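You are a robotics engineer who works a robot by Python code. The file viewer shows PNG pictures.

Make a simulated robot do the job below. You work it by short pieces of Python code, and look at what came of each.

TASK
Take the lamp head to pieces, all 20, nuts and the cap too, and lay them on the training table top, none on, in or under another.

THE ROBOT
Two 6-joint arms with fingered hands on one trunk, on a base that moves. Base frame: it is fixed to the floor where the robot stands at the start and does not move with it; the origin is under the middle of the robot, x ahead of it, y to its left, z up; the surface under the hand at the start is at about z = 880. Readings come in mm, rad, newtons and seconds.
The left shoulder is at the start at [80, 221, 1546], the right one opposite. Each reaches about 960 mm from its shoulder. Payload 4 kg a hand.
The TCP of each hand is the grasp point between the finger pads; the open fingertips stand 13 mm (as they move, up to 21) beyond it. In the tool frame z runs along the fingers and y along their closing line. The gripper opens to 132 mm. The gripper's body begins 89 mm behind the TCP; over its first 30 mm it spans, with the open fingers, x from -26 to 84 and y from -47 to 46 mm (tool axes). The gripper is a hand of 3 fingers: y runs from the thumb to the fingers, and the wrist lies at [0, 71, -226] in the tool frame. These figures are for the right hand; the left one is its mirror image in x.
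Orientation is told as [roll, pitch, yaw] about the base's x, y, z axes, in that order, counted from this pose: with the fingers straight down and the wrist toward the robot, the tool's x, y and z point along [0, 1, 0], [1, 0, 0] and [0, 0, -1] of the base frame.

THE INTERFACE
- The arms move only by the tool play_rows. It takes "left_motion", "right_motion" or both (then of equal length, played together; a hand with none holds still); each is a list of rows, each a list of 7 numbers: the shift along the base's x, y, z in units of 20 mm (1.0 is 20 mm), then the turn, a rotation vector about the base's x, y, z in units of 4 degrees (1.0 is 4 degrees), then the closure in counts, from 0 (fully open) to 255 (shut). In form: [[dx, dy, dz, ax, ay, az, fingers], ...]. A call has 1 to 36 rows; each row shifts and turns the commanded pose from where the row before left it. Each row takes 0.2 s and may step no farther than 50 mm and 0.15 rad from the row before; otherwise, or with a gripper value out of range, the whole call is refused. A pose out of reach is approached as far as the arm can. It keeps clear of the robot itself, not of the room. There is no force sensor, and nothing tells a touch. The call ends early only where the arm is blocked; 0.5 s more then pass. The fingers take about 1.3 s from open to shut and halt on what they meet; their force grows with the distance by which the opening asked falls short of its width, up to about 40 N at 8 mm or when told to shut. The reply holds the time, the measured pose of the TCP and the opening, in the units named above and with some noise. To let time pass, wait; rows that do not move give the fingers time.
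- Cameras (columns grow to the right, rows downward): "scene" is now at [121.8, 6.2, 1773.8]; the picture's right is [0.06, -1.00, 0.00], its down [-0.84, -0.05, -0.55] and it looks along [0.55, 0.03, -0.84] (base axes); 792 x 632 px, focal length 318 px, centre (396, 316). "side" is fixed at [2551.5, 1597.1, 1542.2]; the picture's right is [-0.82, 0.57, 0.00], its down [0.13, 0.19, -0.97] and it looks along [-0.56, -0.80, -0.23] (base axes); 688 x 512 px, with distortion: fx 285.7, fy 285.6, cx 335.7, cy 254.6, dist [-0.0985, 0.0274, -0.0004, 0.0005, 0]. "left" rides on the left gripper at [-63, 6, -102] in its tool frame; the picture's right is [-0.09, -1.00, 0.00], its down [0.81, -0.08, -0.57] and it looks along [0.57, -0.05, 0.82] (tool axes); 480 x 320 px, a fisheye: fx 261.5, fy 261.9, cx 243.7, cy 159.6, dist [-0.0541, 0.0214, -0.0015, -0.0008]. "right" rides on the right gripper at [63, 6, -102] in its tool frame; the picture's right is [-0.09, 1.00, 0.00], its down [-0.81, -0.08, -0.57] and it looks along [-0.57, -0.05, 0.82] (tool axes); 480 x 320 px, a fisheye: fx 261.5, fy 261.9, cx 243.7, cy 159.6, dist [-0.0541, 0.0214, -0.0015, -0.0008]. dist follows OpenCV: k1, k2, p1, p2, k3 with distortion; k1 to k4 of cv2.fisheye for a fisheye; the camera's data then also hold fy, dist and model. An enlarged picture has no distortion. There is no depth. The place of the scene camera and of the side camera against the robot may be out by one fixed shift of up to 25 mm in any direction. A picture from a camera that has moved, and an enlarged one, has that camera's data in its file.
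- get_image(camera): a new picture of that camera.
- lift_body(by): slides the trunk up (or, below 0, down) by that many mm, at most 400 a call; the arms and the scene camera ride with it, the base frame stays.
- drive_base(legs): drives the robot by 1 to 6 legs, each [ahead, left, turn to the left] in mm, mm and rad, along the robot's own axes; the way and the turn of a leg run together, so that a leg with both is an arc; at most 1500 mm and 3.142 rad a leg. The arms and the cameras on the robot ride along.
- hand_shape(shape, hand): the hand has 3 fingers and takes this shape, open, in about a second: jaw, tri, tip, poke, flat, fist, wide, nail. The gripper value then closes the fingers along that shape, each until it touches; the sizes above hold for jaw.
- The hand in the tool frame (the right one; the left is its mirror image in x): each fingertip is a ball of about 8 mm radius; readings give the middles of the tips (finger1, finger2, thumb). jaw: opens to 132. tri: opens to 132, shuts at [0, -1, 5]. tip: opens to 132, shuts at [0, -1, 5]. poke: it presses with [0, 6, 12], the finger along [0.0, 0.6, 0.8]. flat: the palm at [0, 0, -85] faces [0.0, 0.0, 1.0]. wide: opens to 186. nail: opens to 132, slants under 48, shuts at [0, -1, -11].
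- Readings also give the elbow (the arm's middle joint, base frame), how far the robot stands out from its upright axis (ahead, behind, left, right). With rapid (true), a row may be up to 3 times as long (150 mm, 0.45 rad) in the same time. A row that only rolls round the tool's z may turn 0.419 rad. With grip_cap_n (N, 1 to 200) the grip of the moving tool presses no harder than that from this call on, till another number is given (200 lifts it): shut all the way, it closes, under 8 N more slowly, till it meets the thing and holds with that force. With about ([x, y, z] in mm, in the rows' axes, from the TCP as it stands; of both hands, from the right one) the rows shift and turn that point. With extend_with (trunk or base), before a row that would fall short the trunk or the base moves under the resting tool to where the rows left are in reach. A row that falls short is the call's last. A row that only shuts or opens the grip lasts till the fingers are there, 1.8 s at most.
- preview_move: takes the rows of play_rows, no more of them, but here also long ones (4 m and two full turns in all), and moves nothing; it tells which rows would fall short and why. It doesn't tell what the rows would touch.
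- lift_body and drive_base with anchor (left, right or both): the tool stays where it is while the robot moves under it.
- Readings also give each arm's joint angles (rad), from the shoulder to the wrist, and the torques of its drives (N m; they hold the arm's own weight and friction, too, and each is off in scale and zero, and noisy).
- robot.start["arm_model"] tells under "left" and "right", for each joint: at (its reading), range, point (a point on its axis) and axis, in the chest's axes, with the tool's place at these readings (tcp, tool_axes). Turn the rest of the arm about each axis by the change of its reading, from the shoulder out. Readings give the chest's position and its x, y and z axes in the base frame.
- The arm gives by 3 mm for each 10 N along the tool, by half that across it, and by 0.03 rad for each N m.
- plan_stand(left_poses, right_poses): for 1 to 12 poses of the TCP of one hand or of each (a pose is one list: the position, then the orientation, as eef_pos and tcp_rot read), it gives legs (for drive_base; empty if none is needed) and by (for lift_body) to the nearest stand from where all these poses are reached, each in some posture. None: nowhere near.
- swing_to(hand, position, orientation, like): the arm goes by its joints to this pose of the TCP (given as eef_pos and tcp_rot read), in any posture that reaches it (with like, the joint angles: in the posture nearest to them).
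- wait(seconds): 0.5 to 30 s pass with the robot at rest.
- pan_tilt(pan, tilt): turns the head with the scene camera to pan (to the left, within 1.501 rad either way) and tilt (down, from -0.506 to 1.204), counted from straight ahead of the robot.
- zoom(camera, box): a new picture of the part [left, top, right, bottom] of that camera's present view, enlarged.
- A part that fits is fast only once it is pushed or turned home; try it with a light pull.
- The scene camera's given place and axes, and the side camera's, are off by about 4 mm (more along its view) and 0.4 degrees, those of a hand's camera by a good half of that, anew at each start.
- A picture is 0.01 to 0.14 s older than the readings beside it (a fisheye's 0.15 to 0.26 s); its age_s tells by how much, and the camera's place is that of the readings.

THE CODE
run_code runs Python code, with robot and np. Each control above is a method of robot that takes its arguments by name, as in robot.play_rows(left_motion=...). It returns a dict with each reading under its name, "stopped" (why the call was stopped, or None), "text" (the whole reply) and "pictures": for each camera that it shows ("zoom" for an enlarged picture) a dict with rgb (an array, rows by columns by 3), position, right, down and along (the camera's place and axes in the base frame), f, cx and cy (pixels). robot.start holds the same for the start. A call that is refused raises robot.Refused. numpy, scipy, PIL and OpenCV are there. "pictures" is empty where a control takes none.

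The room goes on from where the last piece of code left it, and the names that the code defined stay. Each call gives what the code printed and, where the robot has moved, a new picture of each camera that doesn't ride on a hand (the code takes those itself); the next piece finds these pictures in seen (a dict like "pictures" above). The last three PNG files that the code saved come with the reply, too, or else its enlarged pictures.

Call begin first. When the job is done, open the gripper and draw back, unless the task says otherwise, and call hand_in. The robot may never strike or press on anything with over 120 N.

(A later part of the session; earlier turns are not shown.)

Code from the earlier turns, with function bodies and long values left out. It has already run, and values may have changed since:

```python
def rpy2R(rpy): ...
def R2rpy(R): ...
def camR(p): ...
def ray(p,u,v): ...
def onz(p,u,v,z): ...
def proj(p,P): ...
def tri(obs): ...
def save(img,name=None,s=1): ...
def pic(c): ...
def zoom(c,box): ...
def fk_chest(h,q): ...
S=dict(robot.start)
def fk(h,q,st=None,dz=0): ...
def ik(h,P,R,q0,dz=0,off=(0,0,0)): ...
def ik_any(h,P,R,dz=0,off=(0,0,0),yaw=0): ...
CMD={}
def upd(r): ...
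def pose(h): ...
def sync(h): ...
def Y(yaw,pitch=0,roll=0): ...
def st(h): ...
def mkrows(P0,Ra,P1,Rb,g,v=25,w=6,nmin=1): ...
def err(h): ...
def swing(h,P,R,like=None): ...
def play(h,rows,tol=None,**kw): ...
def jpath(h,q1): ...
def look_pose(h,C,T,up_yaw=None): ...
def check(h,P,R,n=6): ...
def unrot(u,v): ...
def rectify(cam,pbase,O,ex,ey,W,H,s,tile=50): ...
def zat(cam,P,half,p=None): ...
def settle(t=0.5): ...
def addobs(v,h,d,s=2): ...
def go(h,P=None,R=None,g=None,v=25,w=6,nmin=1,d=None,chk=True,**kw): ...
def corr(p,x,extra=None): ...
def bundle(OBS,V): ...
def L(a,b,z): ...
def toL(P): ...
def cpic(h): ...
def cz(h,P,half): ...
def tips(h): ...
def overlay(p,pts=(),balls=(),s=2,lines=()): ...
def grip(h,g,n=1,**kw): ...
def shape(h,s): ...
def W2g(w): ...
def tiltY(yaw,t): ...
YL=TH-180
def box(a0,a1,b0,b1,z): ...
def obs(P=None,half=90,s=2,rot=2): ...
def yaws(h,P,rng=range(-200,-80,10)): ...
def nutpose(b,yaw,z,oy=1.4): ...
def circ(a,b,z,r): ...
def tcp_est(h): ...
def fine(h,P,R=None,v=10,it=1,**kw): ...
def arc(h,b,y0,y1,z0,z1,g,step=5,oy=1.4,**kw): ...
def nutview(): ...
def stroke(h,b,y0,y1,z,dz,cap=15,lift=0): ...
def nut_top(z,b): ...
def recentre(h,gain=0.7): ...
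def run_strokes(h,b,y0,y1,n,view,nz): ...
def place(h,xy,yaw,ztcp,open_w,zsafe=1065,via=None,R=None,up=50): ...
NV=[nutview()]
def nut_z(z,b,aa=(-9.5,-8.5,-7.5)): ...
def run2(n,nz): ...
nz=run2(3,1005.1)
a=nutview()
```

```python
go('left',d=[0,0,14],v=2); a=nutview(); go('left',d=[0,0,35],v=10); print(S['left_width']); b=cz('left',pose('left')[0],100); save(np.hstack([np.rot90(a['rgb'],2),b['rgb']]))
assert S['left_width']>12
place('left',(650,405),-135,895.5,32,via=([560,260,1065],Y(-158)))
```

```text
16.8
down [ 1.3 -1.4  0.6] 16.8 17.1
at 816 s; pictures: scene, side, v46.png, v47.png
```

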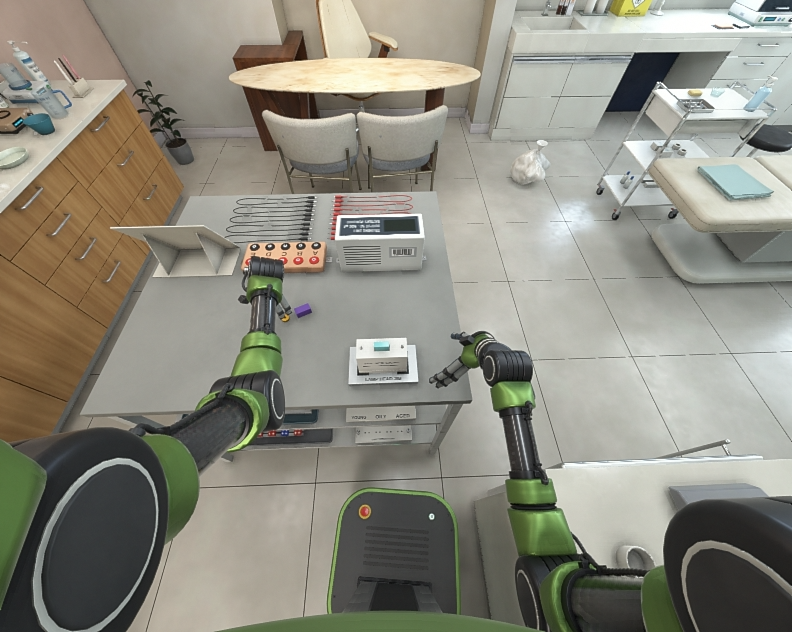

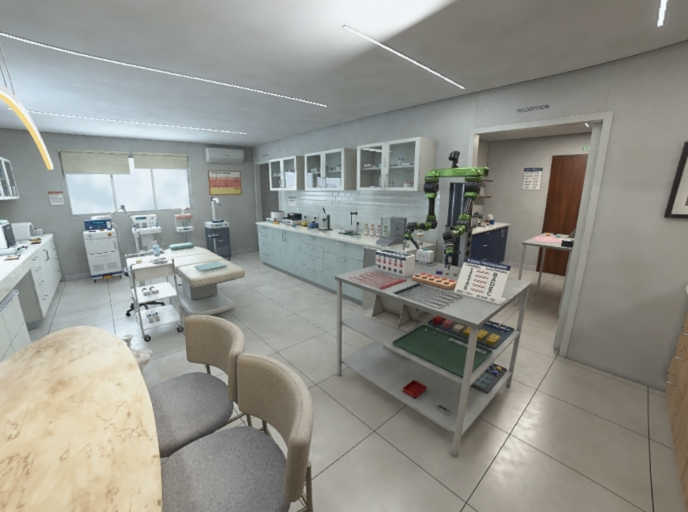

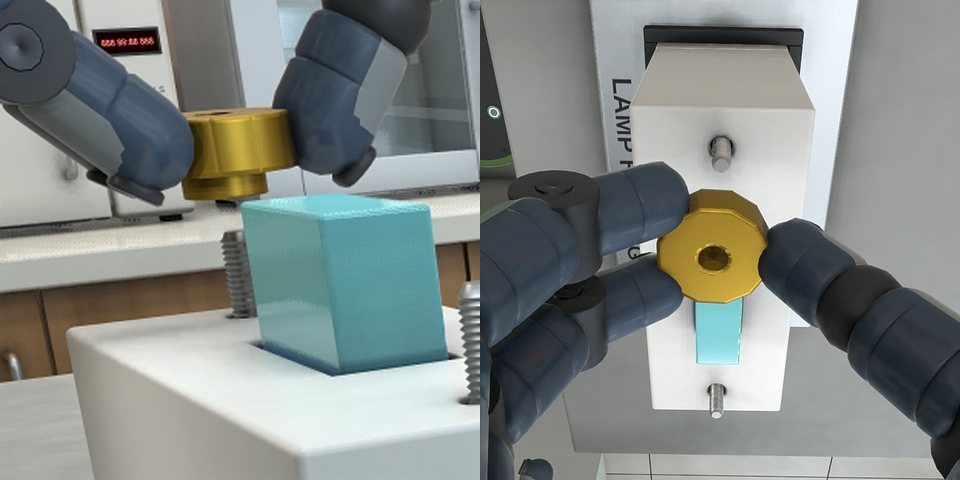

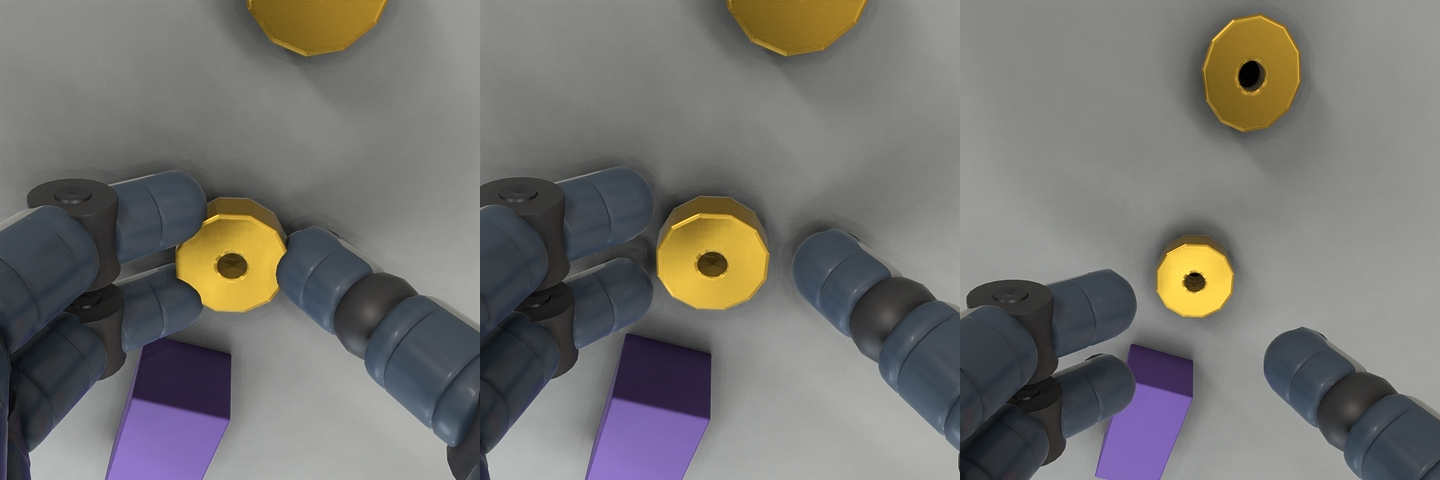

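```python
go('left',[590,280,1065],Y(-157)); grip('left',W2g(80)); go('left',L(0.5,0,1065),Y(YL))
print(fine('left',L(0.6,0,1025),Y(YL),it=2))
z=cz('left',L(0,0,997),120); save(overlay(z,balls=tips('left'),lines=[box(-28.6,28.6,-68,68,997)]))
go('left',L(0.6,0,985),v=8); settle(); print(recentre('left',0.6))
grip('left',255,grip_cap_n=20); print(S['left_width'],S['left_fingertips'],err('left'))
T0=np.array(S['left_joint torques'])
go('left',d=[0,0,8],v=1.5); settle(); print(err('left'),np.array(S['left_joint torques'])-T0)
z=obs(L(0,0,960),100)
```

```text
[ 0.14  1.24 -1.03]
[-0.3  -1.61  0.05]
52.8 [[-11.9, 34.6, 4.6], [12.1, 35.1, 5.2], [0.3, -33.8, 3.3]] (array([ 2.4 ,  1.14, -1.3 ]), array([ 0.07, -0.11, -0.24]))
(array([ 1.8 ,  2.54, -0.3 ]), array([ 0.07, -0.11, -0.24])) [-1.12  0.29  0.23 -0.01 -0.06 -0.15  0.06]
at 832 s; pictures: scene, side, v48.png, v49.png
```

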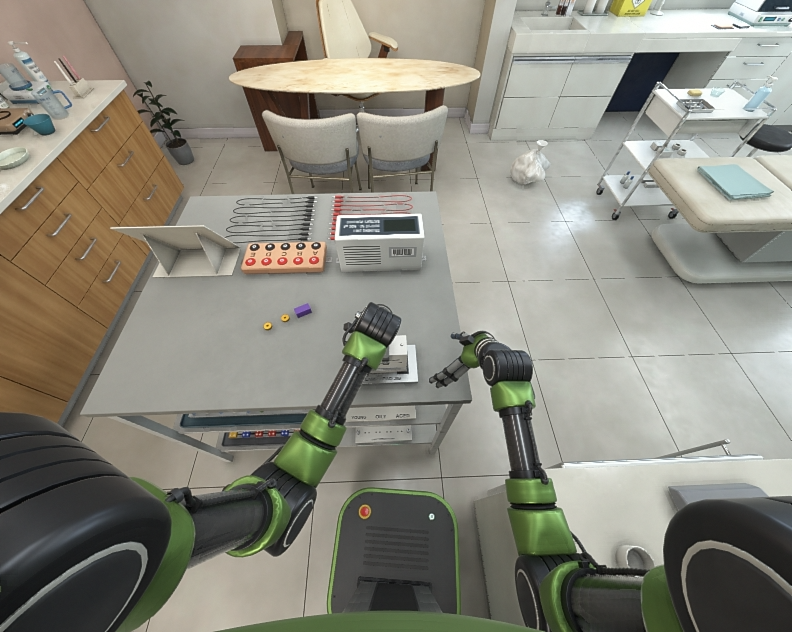

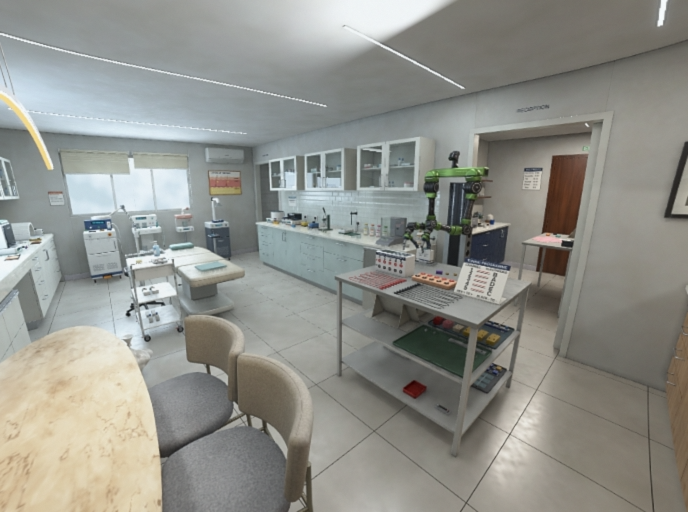

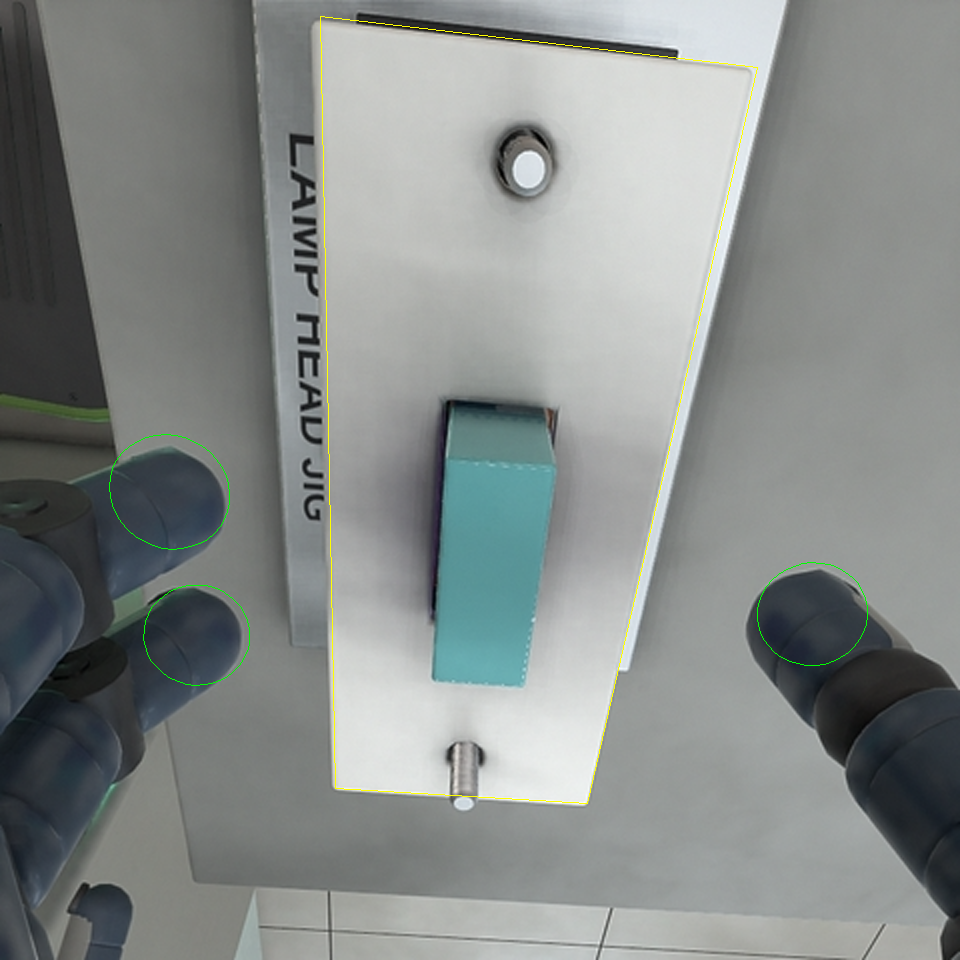

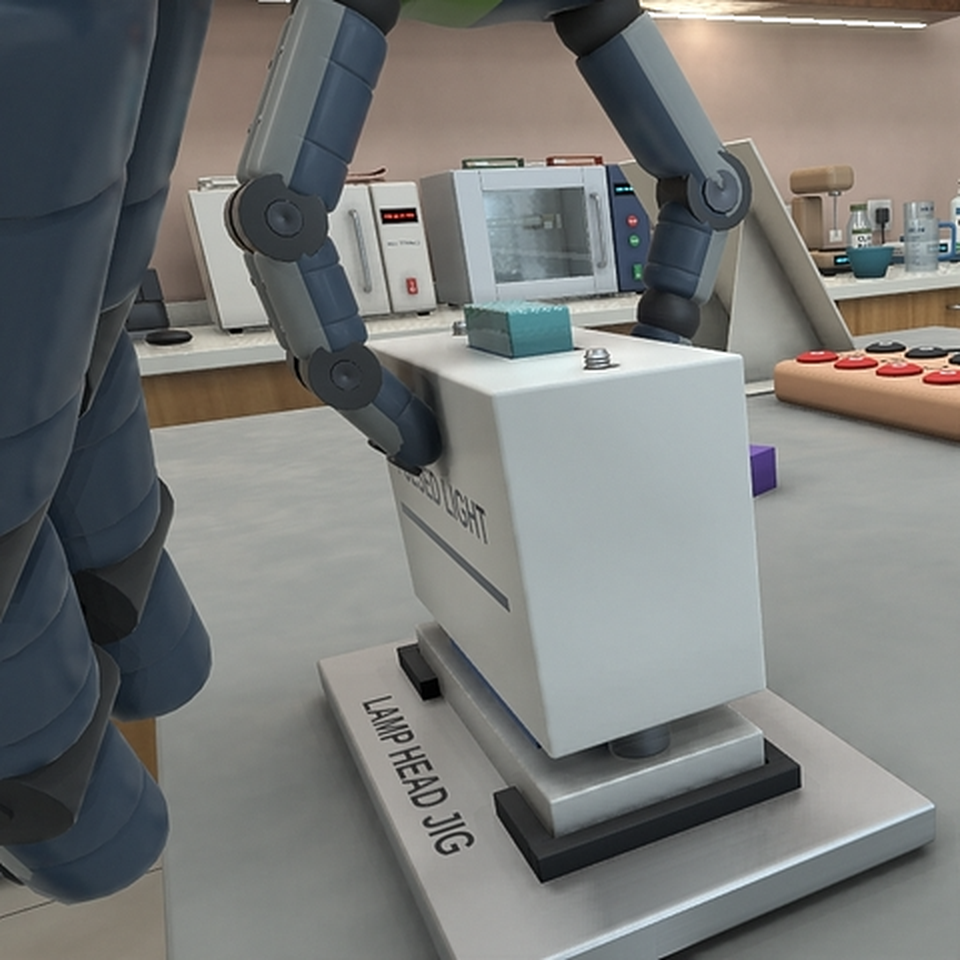

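```python
go('left',d=[-0.8,-0.3,0])
ims=[]
for i in range(4):
    go('left',d=[0,0,20],v=2.5); print(err('left'),S['left_width'],np.array(S['left_joint torques'])-T0)
    ims.append(np.rot90(cz('right',L(0,0,975),100)['rgb'],2))
save(np.vstack([np.hstack(ims[:2]),np.hstack(ims[2:])]),s=1.3)
```

```text
(array([ 0.7 , -1.06,  1.2 ]), array([ 0.07, -0.11, -0.24])) 52.8 [-1.18  0.77  0.05 -0.06 -0.01 -0.17  0.05]
(array([0.2 , 0.54, 1.1 ]), array([ 0.07, -0.11, -0.24])) 52.8 [-0.59  1.12 -0.05  0.04  0.06 -0.23  0.03]
(array([1.1 , 1.94, 0.3 ]), array([ 0.01, -0.11, -0.24])) 52.8 [-0.61  1.1   0.08 -0.23  0.04 -0.23  0.02]
(array([0.6 , 1.44, 1.  ]), array([ 0.07, -0.11, -0.24])) 52.8 [-0.24  1.6   0.12 -0.11  0.08 -0.17 -0.03]
at 840 s; pictures: scene, side, v50.png
```

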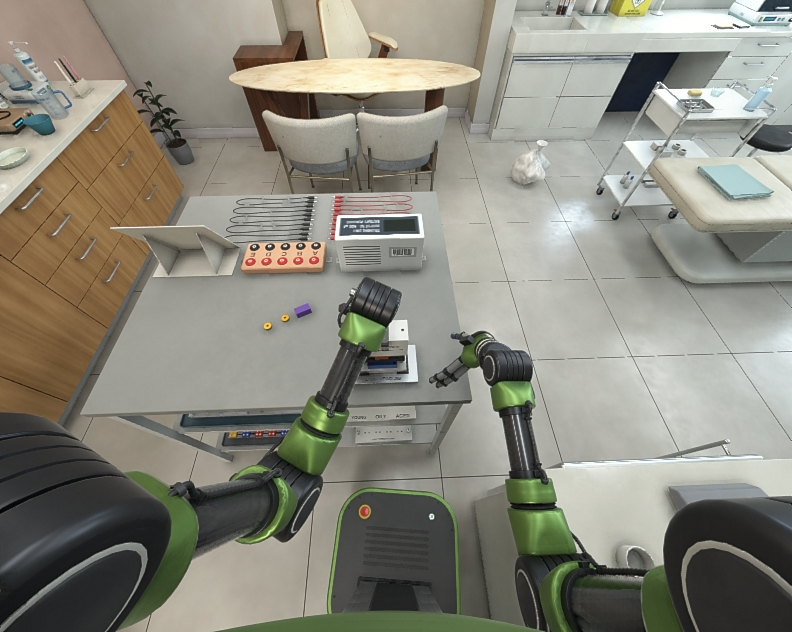

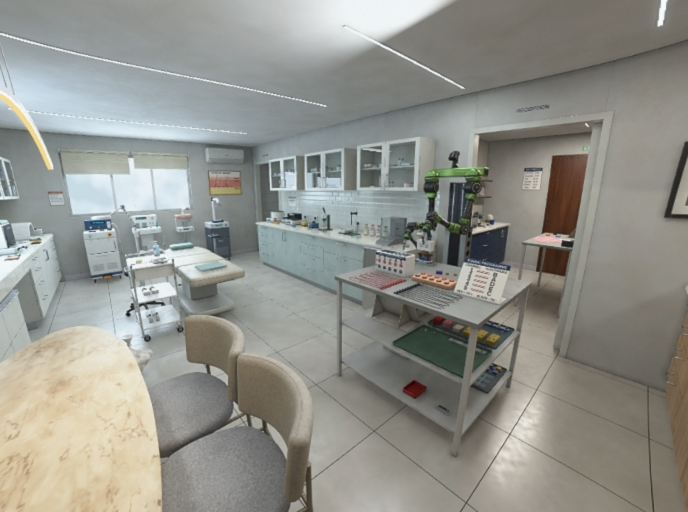

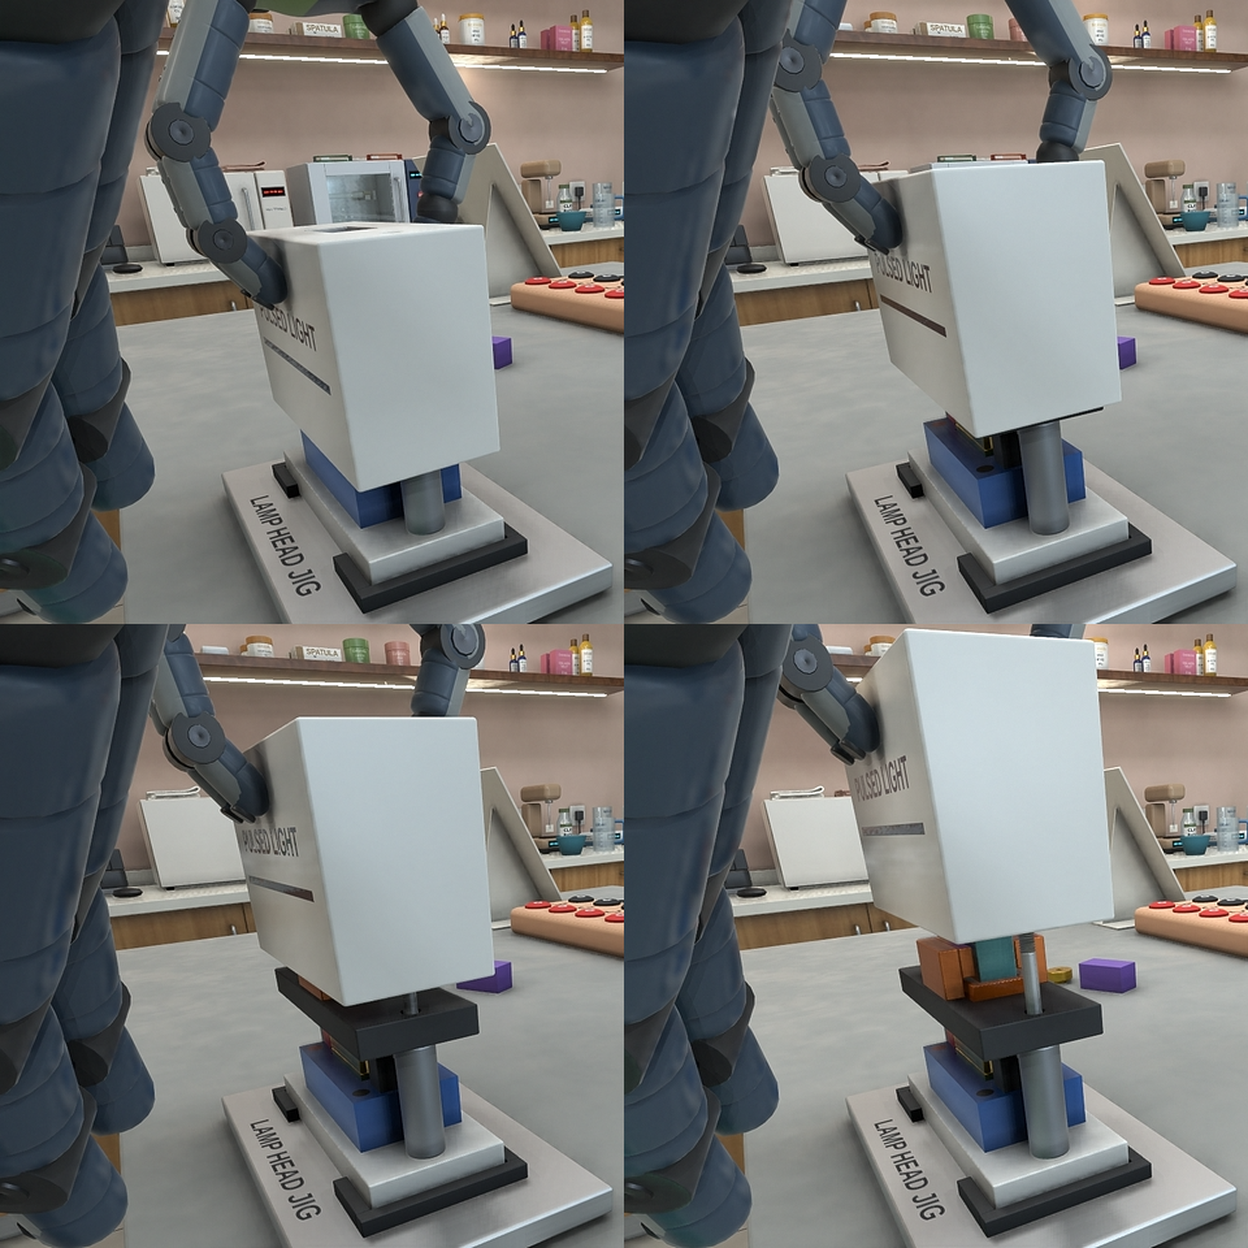

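```python
go('left',d=[0,0,45],v=5); st('left')
zo=cz('right',L(0,0,975),100); 
def vl(a,b,z0,z1,dz=5): return [L(a,b,q) for q in np.arange(z0,z1+.1,dz)]
im=overlay(zo,lines=[box(-29,29,-68,68,910),box(-29,29,-68,68,1043),box(-60,60,-100,100,896)]); save(np.rot90(im,2))
print(yaws('left',[490,620,957]),yaws('left',[490,620,1050]))
```

```text
left pos [ 507.4   72.8 1118.5] rpy [  -0.06    0.11 -174.64] w 52.6 q [-0.41  0.13  0.    2.06 -0.32 -1.55 -2.74] t 842.3
(-120, -90) (-120, -90)
at 842 s; pictures: scene, side, v51.png
```

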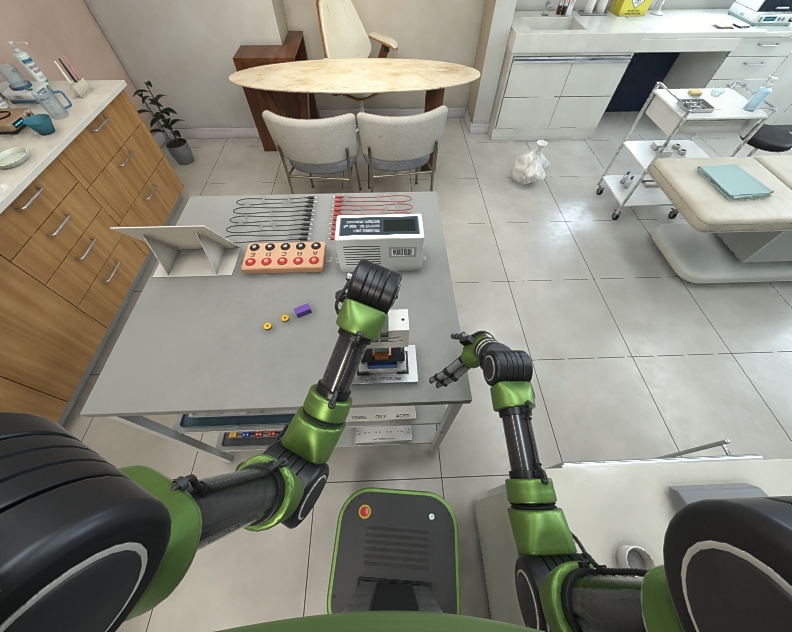

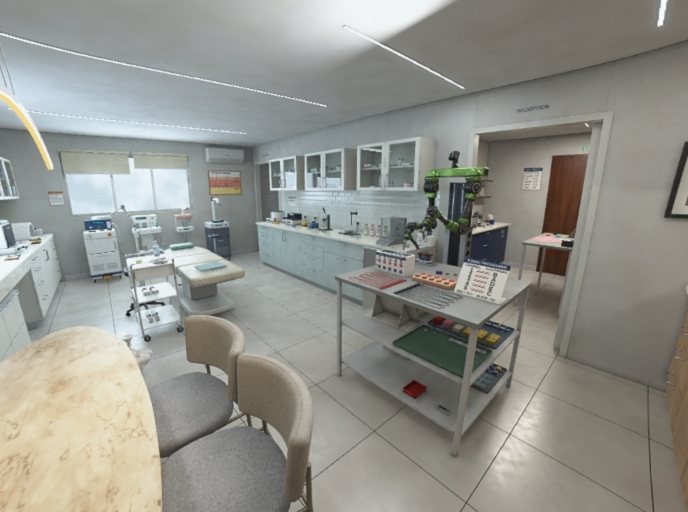

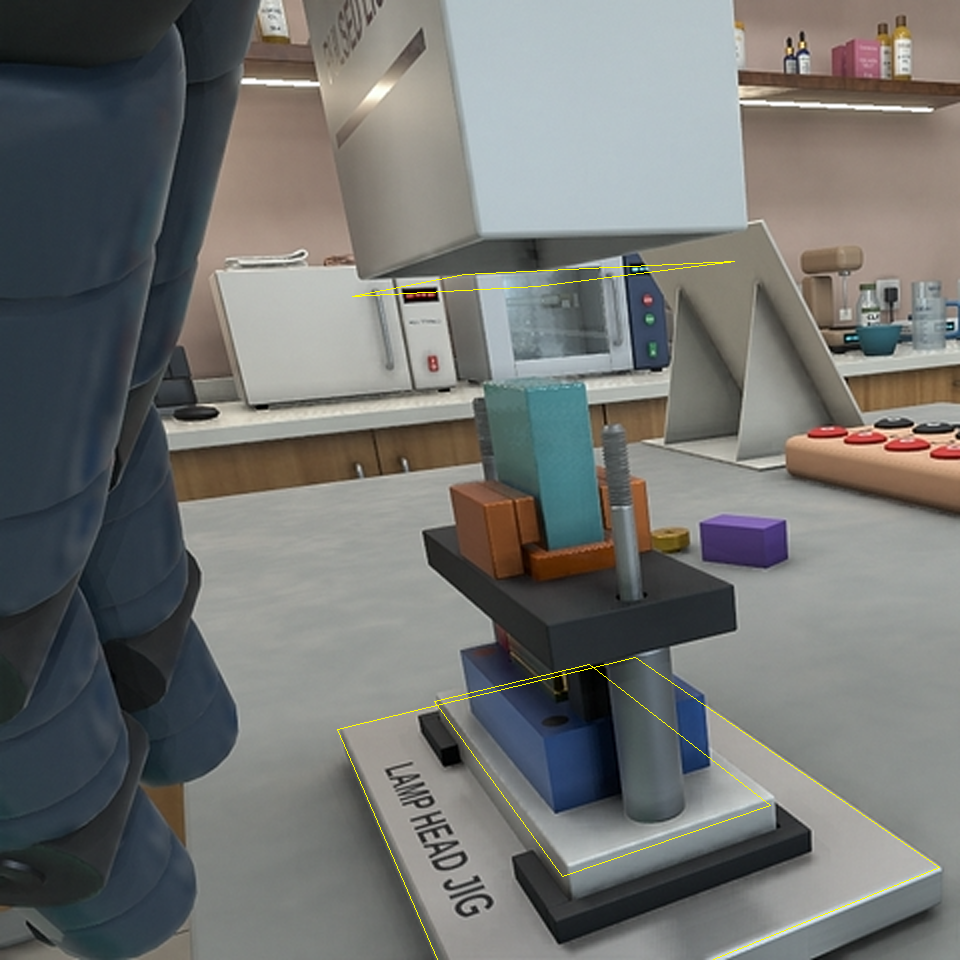

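```python
def touch(h,zmin,step=1.0,thr=1.8):
    "lower in steps until the torques and the pose show contact"
    settle(); Ts=[np.array(S[h+'_joint torques'])]; P=CMD[h][0].copy(); out=[]
    while CMD[h][0][2]-step>=zmin-1e-6:
        go(h,d=[0,0,-step]); T=np.array(S[h+'_joint torques']); ref=np.mean(Ts[-4:-1] if len(Ts)>2 else Ts,0); Ts.append(T)
        dT=(T-ref); out.append((round(CMD[h][0][2],1),round(err(h)[0][2],1),round(dT[1],1),round(dT[3],1)))
        if len(Ts)>3 and dT[1]+dT[3]<-thr*1.3: break
    print(out)
go('left',[530,300,1118],Y(-150),v=15,w=4); go('left',[490,620,1040],Y(-116),v=15,w=4); go('left',[490,620,965],v=10)
fine('left',[490,620,960],v=3); touch('left',948)
save(cz('left',pose('left')[0],150))
```

```text
[(np.float64(959.0), np.float64(0.8), np.float64(-0.7), np.float64(0.1)), (np.float64(958.0), np.float64(0.4), np.float64(0.8), np.float64(-0.6)), (np.float64(957.0), np.float64(0.3), np.float64(0.4), np.float64(-0.5)), (np.float64(956.0), np.float64(-1.5), np.float64(0.6), np.float64(-0.2)), (np.float64(955.0), np.float64(-0.6), np.float64(0.4), np.float64(-0.0)), (np.float64(954.0), np.float64(-0.5), np.float64(-0.8), np.float64(0.9)), (np.float64(953.0), np.float64(0.0), np.float64(-0.2), np.float64(-0.2)), (np.float64(952.0), np.float64(1.2), np.float64(-0.8), np.float64(-1.0)), (np.float64(951.0), np.float64(2.1), np.float64(-1.3), np.float64(-1.8))]
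at 861 s; pictures: scene, side, v52.png
```

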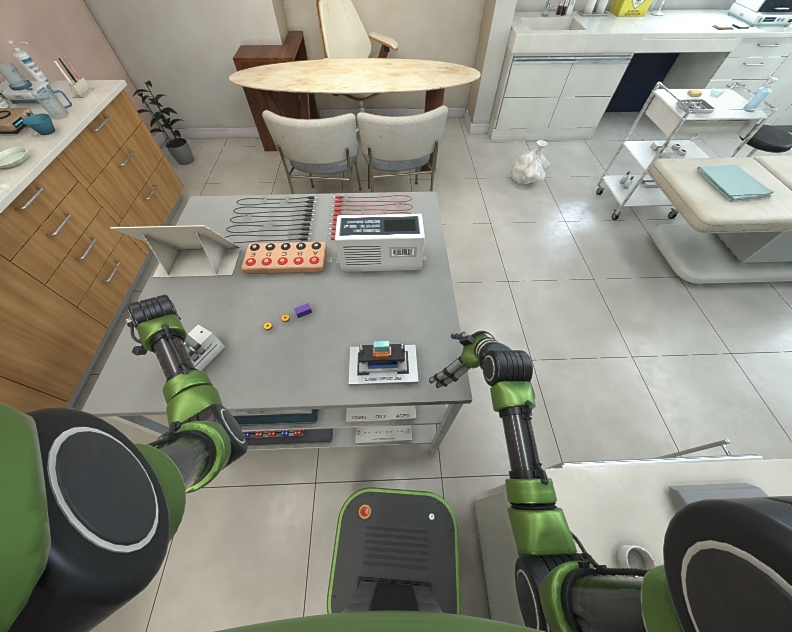

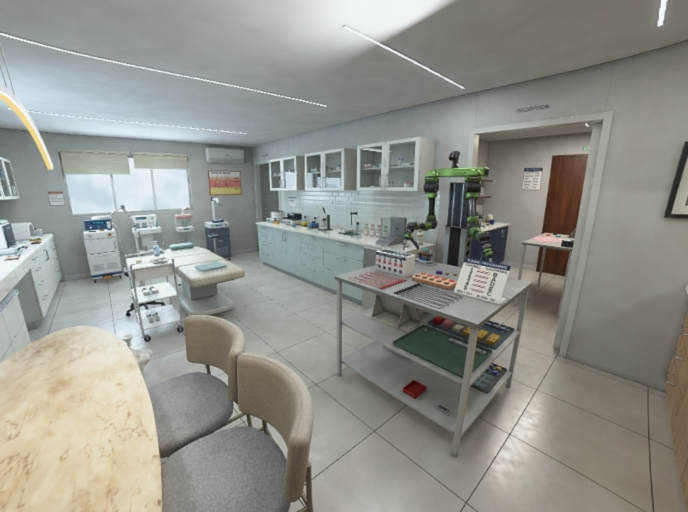

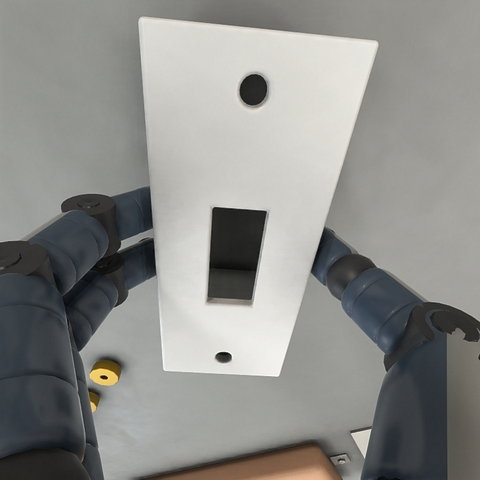

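```python
go('left',d=[0,0,1]); grip('left',W2g(80)); go('left',d=[0,0,90],v=10); go('left',[530,300,1075],Y(-150))
go('left',L(0,10,1060),Y(YL)); settle(); A=cz('left',L(0,0,990),90); save(A,s=2)
go('left',L(-25,20,1060),Y(-125)); settle(); B=cz('left',L(0,0,985),90); save(B,s=2)
Cc=cz('right',L(0,0,985),50); save(np.rot90(Cc['rgb'],2),s=2)
```

```text
at 874 s; pictures: scene, side, v53.png, v54.png, v55.png
```

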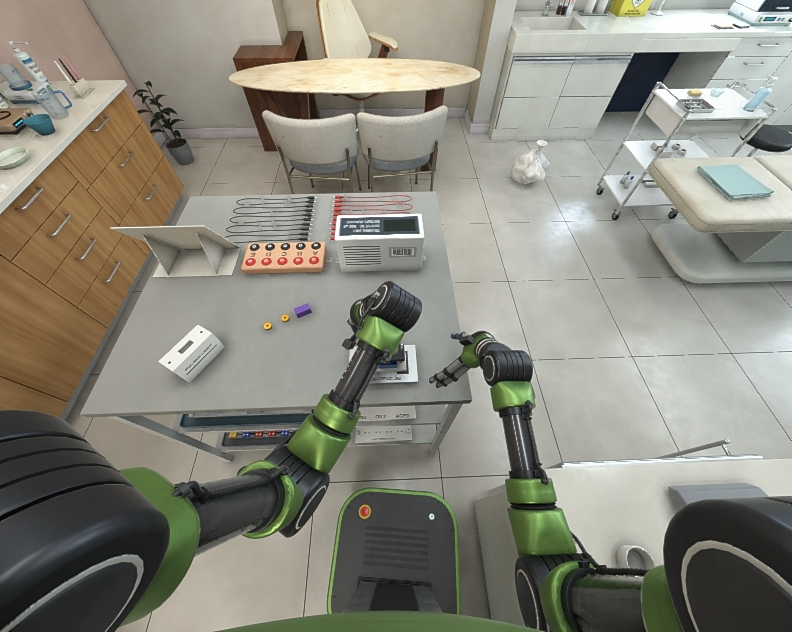

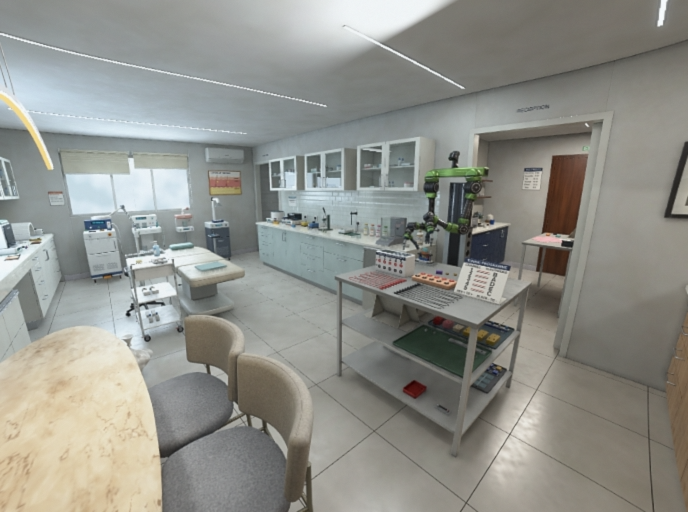

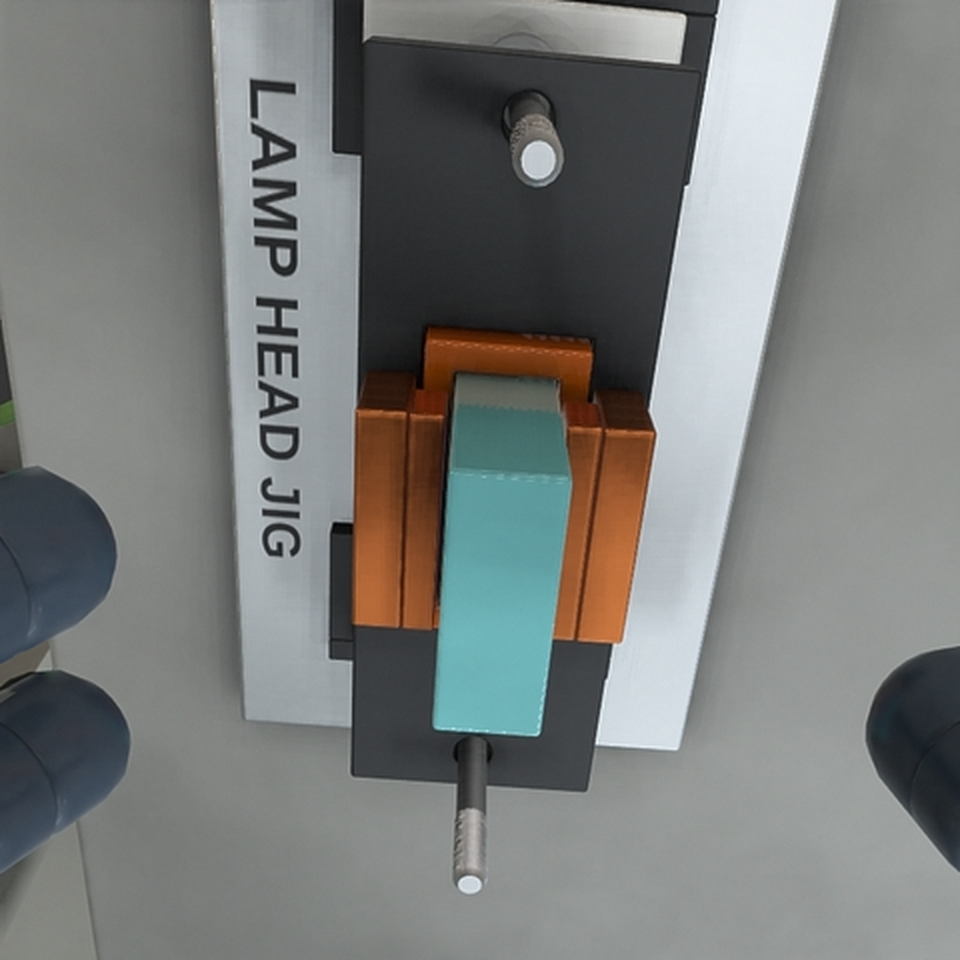

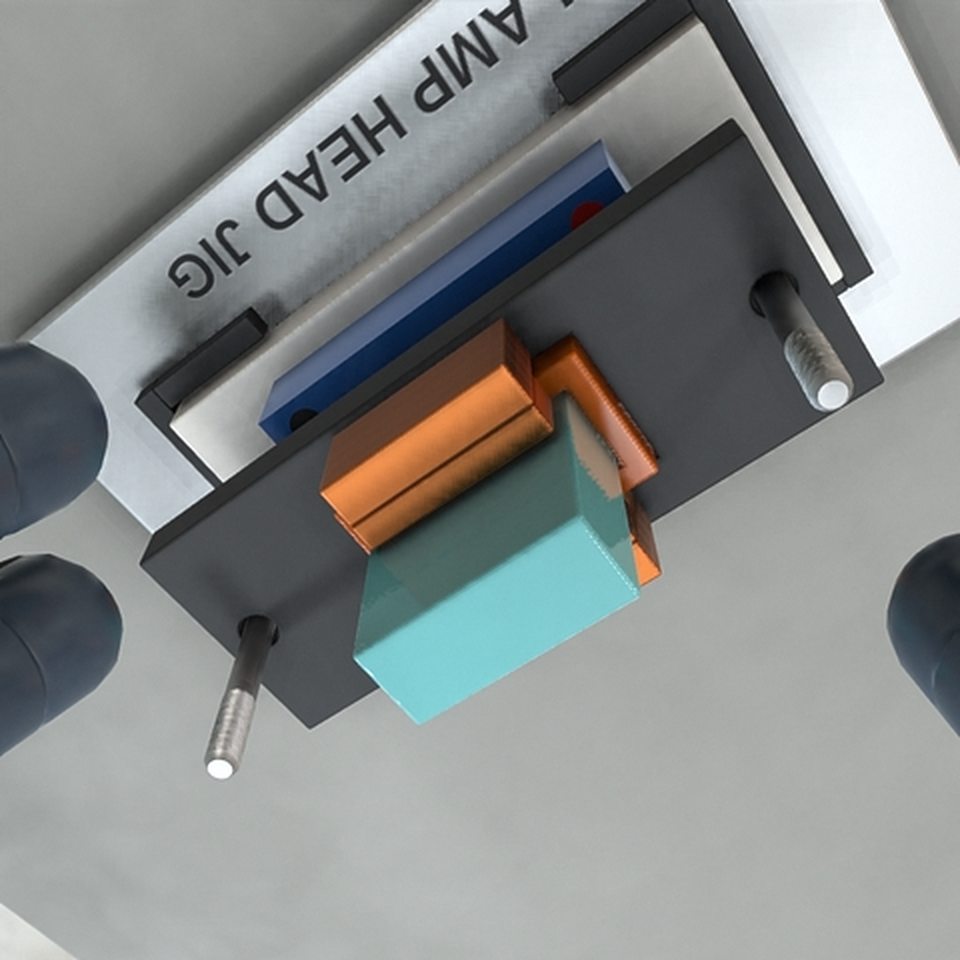

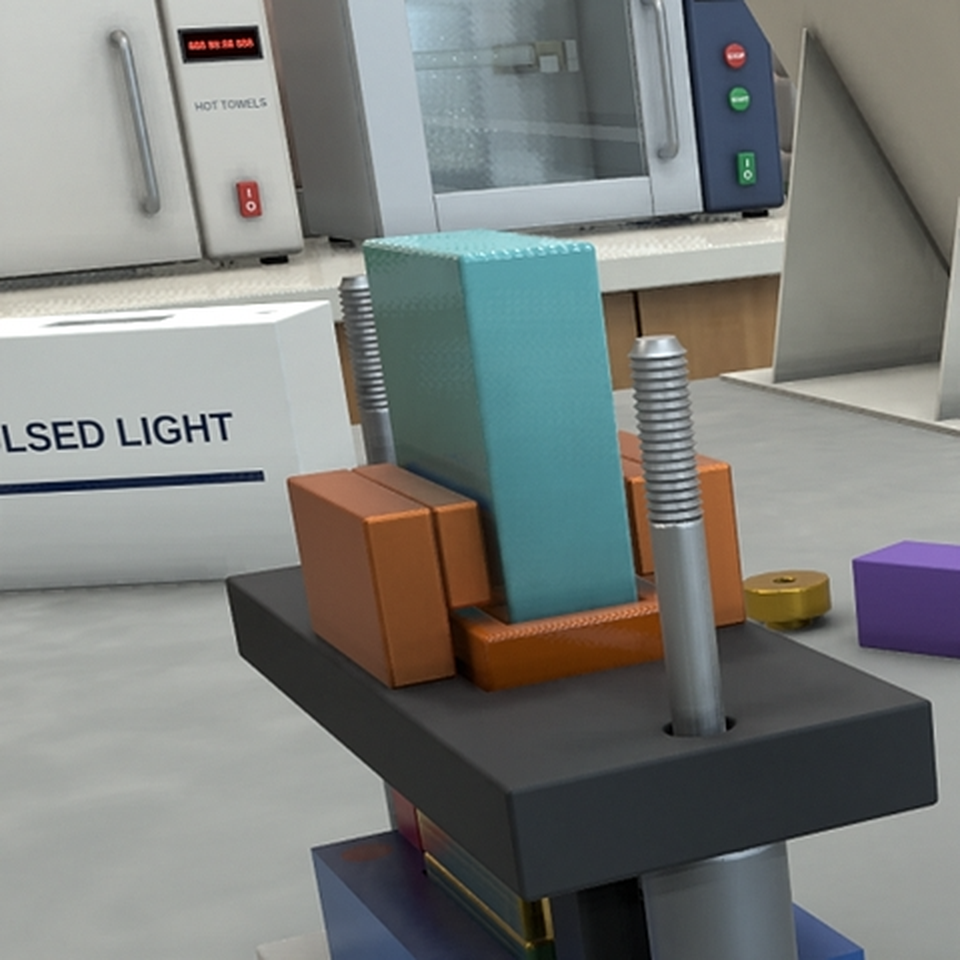

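```python
def px(u,v,s=2,rot=False):
    u=(u+.5)/s-.5; v=(v+.5)/s-.5
    return (479-u,479-v) if rot else (u,v)
def T3(name,*ob):
    o=[(p,*px(u,v,2,rot)) for p,u,v,rot in ob]; X,r=tri(o); print(name,toL(X),r); return X
T3('guide NL',(A,449,473,0),(B,581,516,0),(Cc,364,243,1));T3('guide FR',(A,541,736,0),(B,420,724,0),(Cc,594,246,1));T3('guide NR',(A,433,729,0),(B,354,656,0),(Cc,463,255,1))
T3('cuN oL',(A,357,408,0),(B,505,363,0),(Cc,288,480,1));T3('cuN oR',(A,354,625,0),(B,319,490,0),(Cc,365,519,1));T3('cuN gR',(A,402,627,0),(Cc,432,509,1));T3('cuN iL',(A,447,419,0),(B,553,428,0))
T3('cuF oL',(A,657,431,0),(B,661,573,0));T3('cuF oR',(A,622,643,0),(Cc,732,466,1))
T3('pl NL',(A,365,42,0),(B,744,135,0),(Cc,227,579,1));T3('pl NR',(A,352,776,0),(B,140,565,0),(Cc,510,795,1));T3('pl FR',(A,587,792,0),(B,310,729,0),(Cc,930,702,1))
T3('fi NL',(A,425,342,0),(B,576,345,0));T3('fi FL',(A,593,353,0),(B,659,471,0))
def onb(p,u,v,b,rot=True,s=2):
    o,d=ray(p,*px(u,v,s,rot)); o_=toL(o); d_=toL(o+d)-o_; return o_+d_*(b-o_[1])/d_[1]
print('cu bottom',onb(Cc,391,687,-18),'overhang',onb(Cc,490,602,-18),'plate bottom',onb(Cc,524,899,-63),'filter',onb(Cc,478,636,-24),onb(Cc,490,690,-24))
```

```text
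guide NL [  -7.05   19.82 1017.52] [0.7, 0.45, 0.91]
guide FR [   8.84  -19.69 1017.16] [0.47, 0.63, 0.73]
guide NR [  -6.87  -19.62 1017.58] [0.71, 0.68, 1.22]
cuN oL [-21.57  18.33 990.41] [0.72, 0.71, 0.79]
cuN oR [-21.5  -17.61 990.56] [0.53, 0.81, 0.88]
cuN gR [-13.19 -16.79 990.67] [0.43, 0.43]
cuN iL [ -8.38  17.39 987.71] [0.23, 0.23]
cuF oL [ 23.79  17.72 987.44] [0.63, 0.63]
cuF oR [ 23.85 -17.12 990.21] [0.59, 0.59]
pl NL [-23.18  63.27 970.55] [0.9, 0.88, 0.64]
pl NR [-22.68 -62.89 969.99] [0.61, 0.53, 0.8]
pl FR [ 24.93 -62.85 969.98] [0.5, 0.67, 0.7]
fi NL [-12.74  25.26 974.67] [0.05, 0.05]
fi FL [ 13.93  25.05 974.34] [0.6, 0.6]
cu bottom [-21.03 -18.   971.49] overhang [ -8.02 -18.   979.25] plate bottom [-22.09 -63.   959.2 ] filter [-11.72 -24.   977.  ] [-11.29 -24.   970.53]
at 874 s; pictures: none, as the robot has not moved
```

```python
C0=L(0.9,0.2,0)[:2]
go('left',L(0,0,1060),Y(YL)); grip('left',W2g(34))
print(fine('left',L(0,0,1035),Y(YL),it=2))
go('left',L(0,0,1010),v=6); settle(); print(recentre('left',0.6))
a=cz('left',L(0,0,1005),90)
grip('left',255,grip_cap_n=10); print(S['left_width'],S['left_fingertips'],err('left'))
b=cz('left',L(0,0,1005),90); c=cz('right',L(0,0,990),60)
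go('left',d=[0,0,8],v=1.5); settle(); print(err('left')); d=cz('right',L(0,0,990),60)
def quad(*ims,s=1.3):
    ims=[(np.rot90(i['rgb'],2) if i['position'][1]<-60 and i['position'][2]<1100 else i['rgb']) if isinstance(i,dict) else i for i in ims]
    if len(ims)==4: save(np.vstack([np.hstack(ims[:2]),np.hstack(ims[2:])]),s=s)
    else: save(np.hstack(ims),s=s if len(ims)<3 else 1)
quad(a,b,c,d)
```

```text
[-0.05  0.05  0.16]
[-0.65 -0.85  0.91]
12.8 [[-11.7, 15.0, 5.7], [11.9, 13.5, 5.3], [-0.4, -14.0, 4.2]] (array([ 1.52,  0.31, -0.7 ]), array([-0.11, -0.01, -0.29]))
(array([ 0.72, -0.19, -0.9 ]), array([-0.11, -0.01, -0.29]))
at 886 s; pictures: scene, side, v56.png
```

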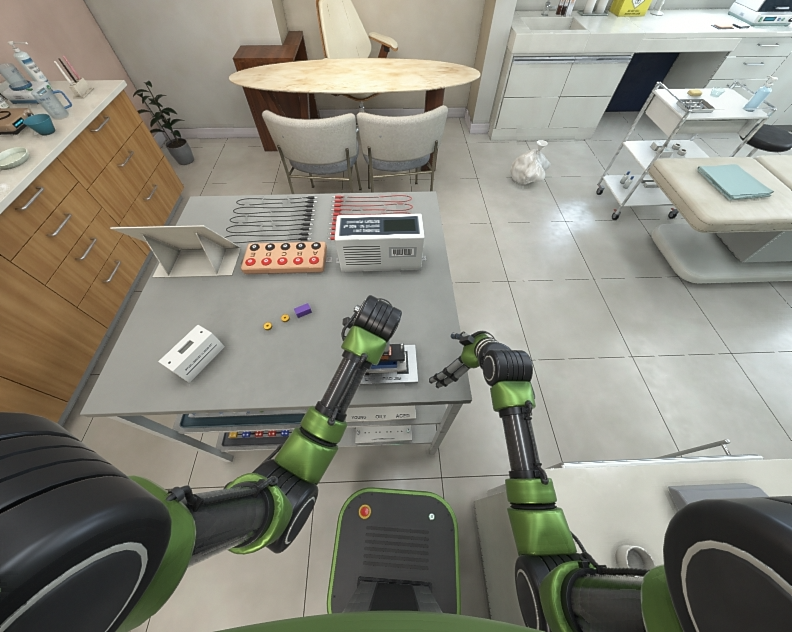

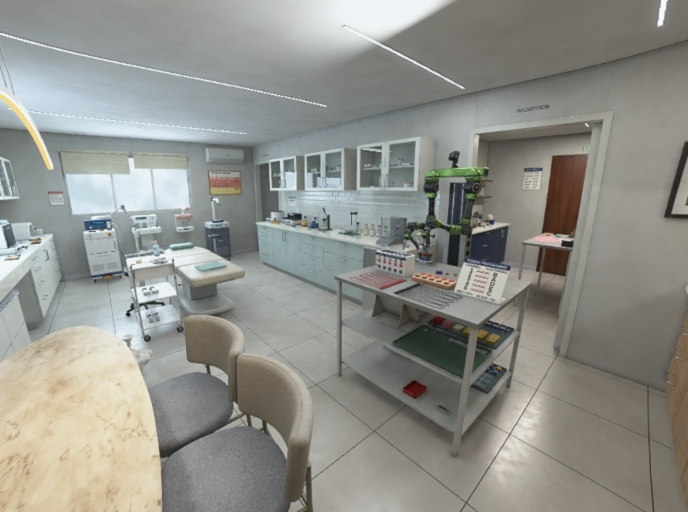

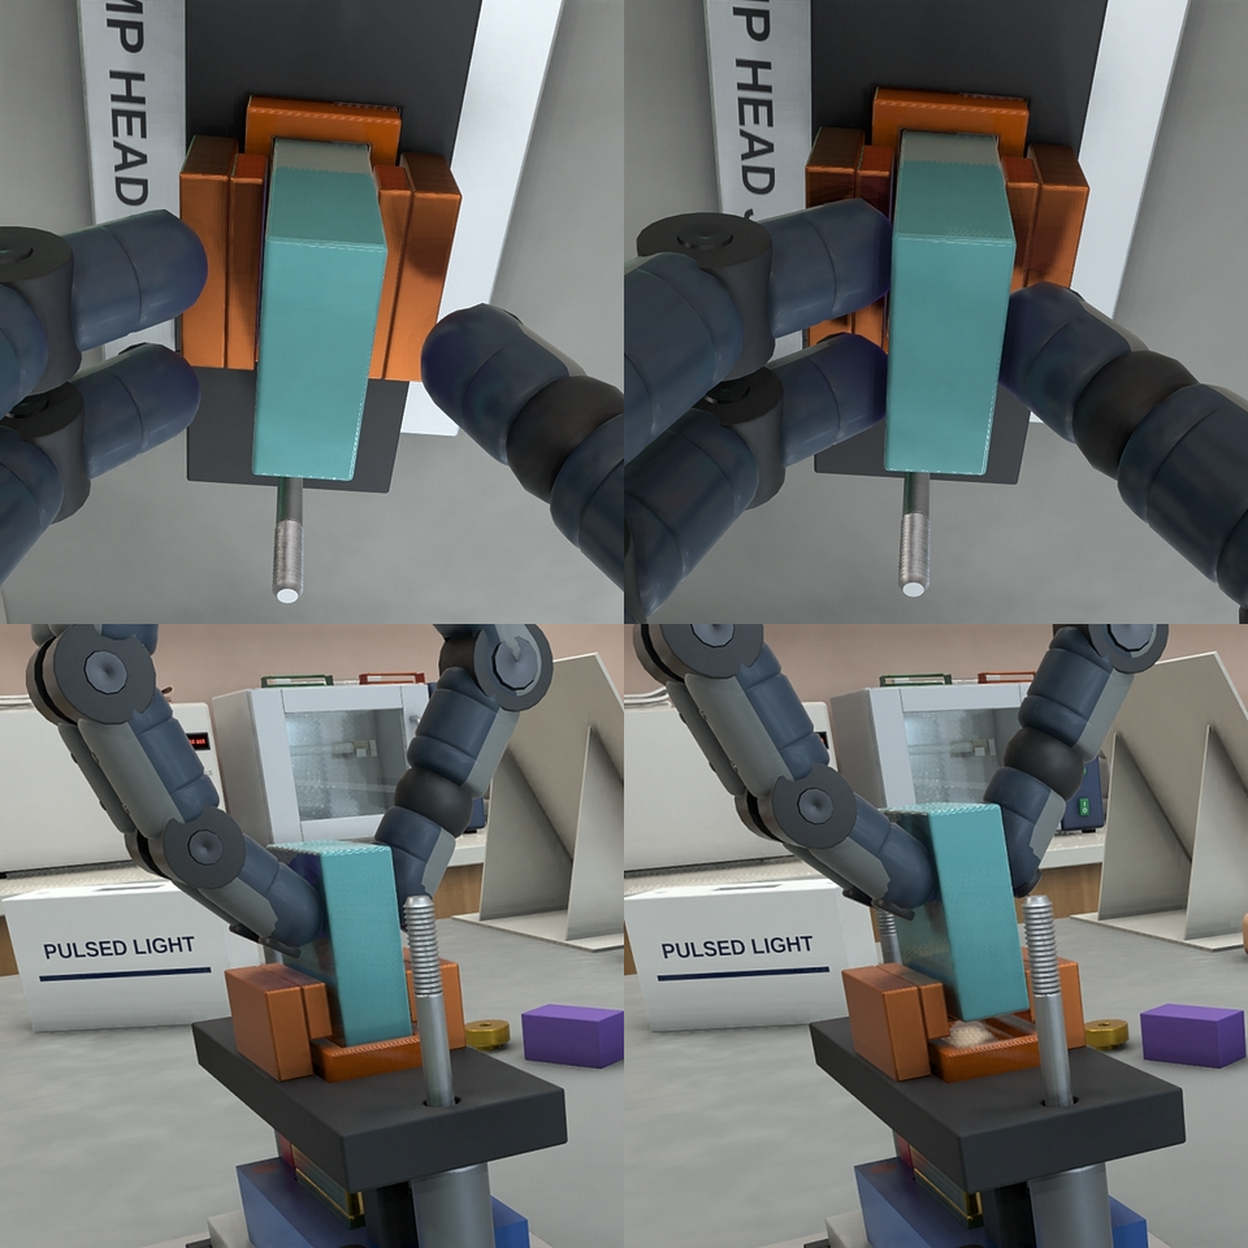

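```python
go('left',d=[0,0,15],v=2); go('left',d=[0,0,32],v=6); settle(); st('left'); Cc=cz('right',L(0,0,1020),70); save(np.rot90(Cc['rgb'],2),s=2)
```

```text
left pos [ 509.7   71.8 1065. ] rpy [   0.11    0.   -174.69] w 13.2 q [-0.41  0.07  0.    1.96 -0.32 -1.41 -2.69] t 890.6
at 891 s; pictures: scene, side, v57.png
```

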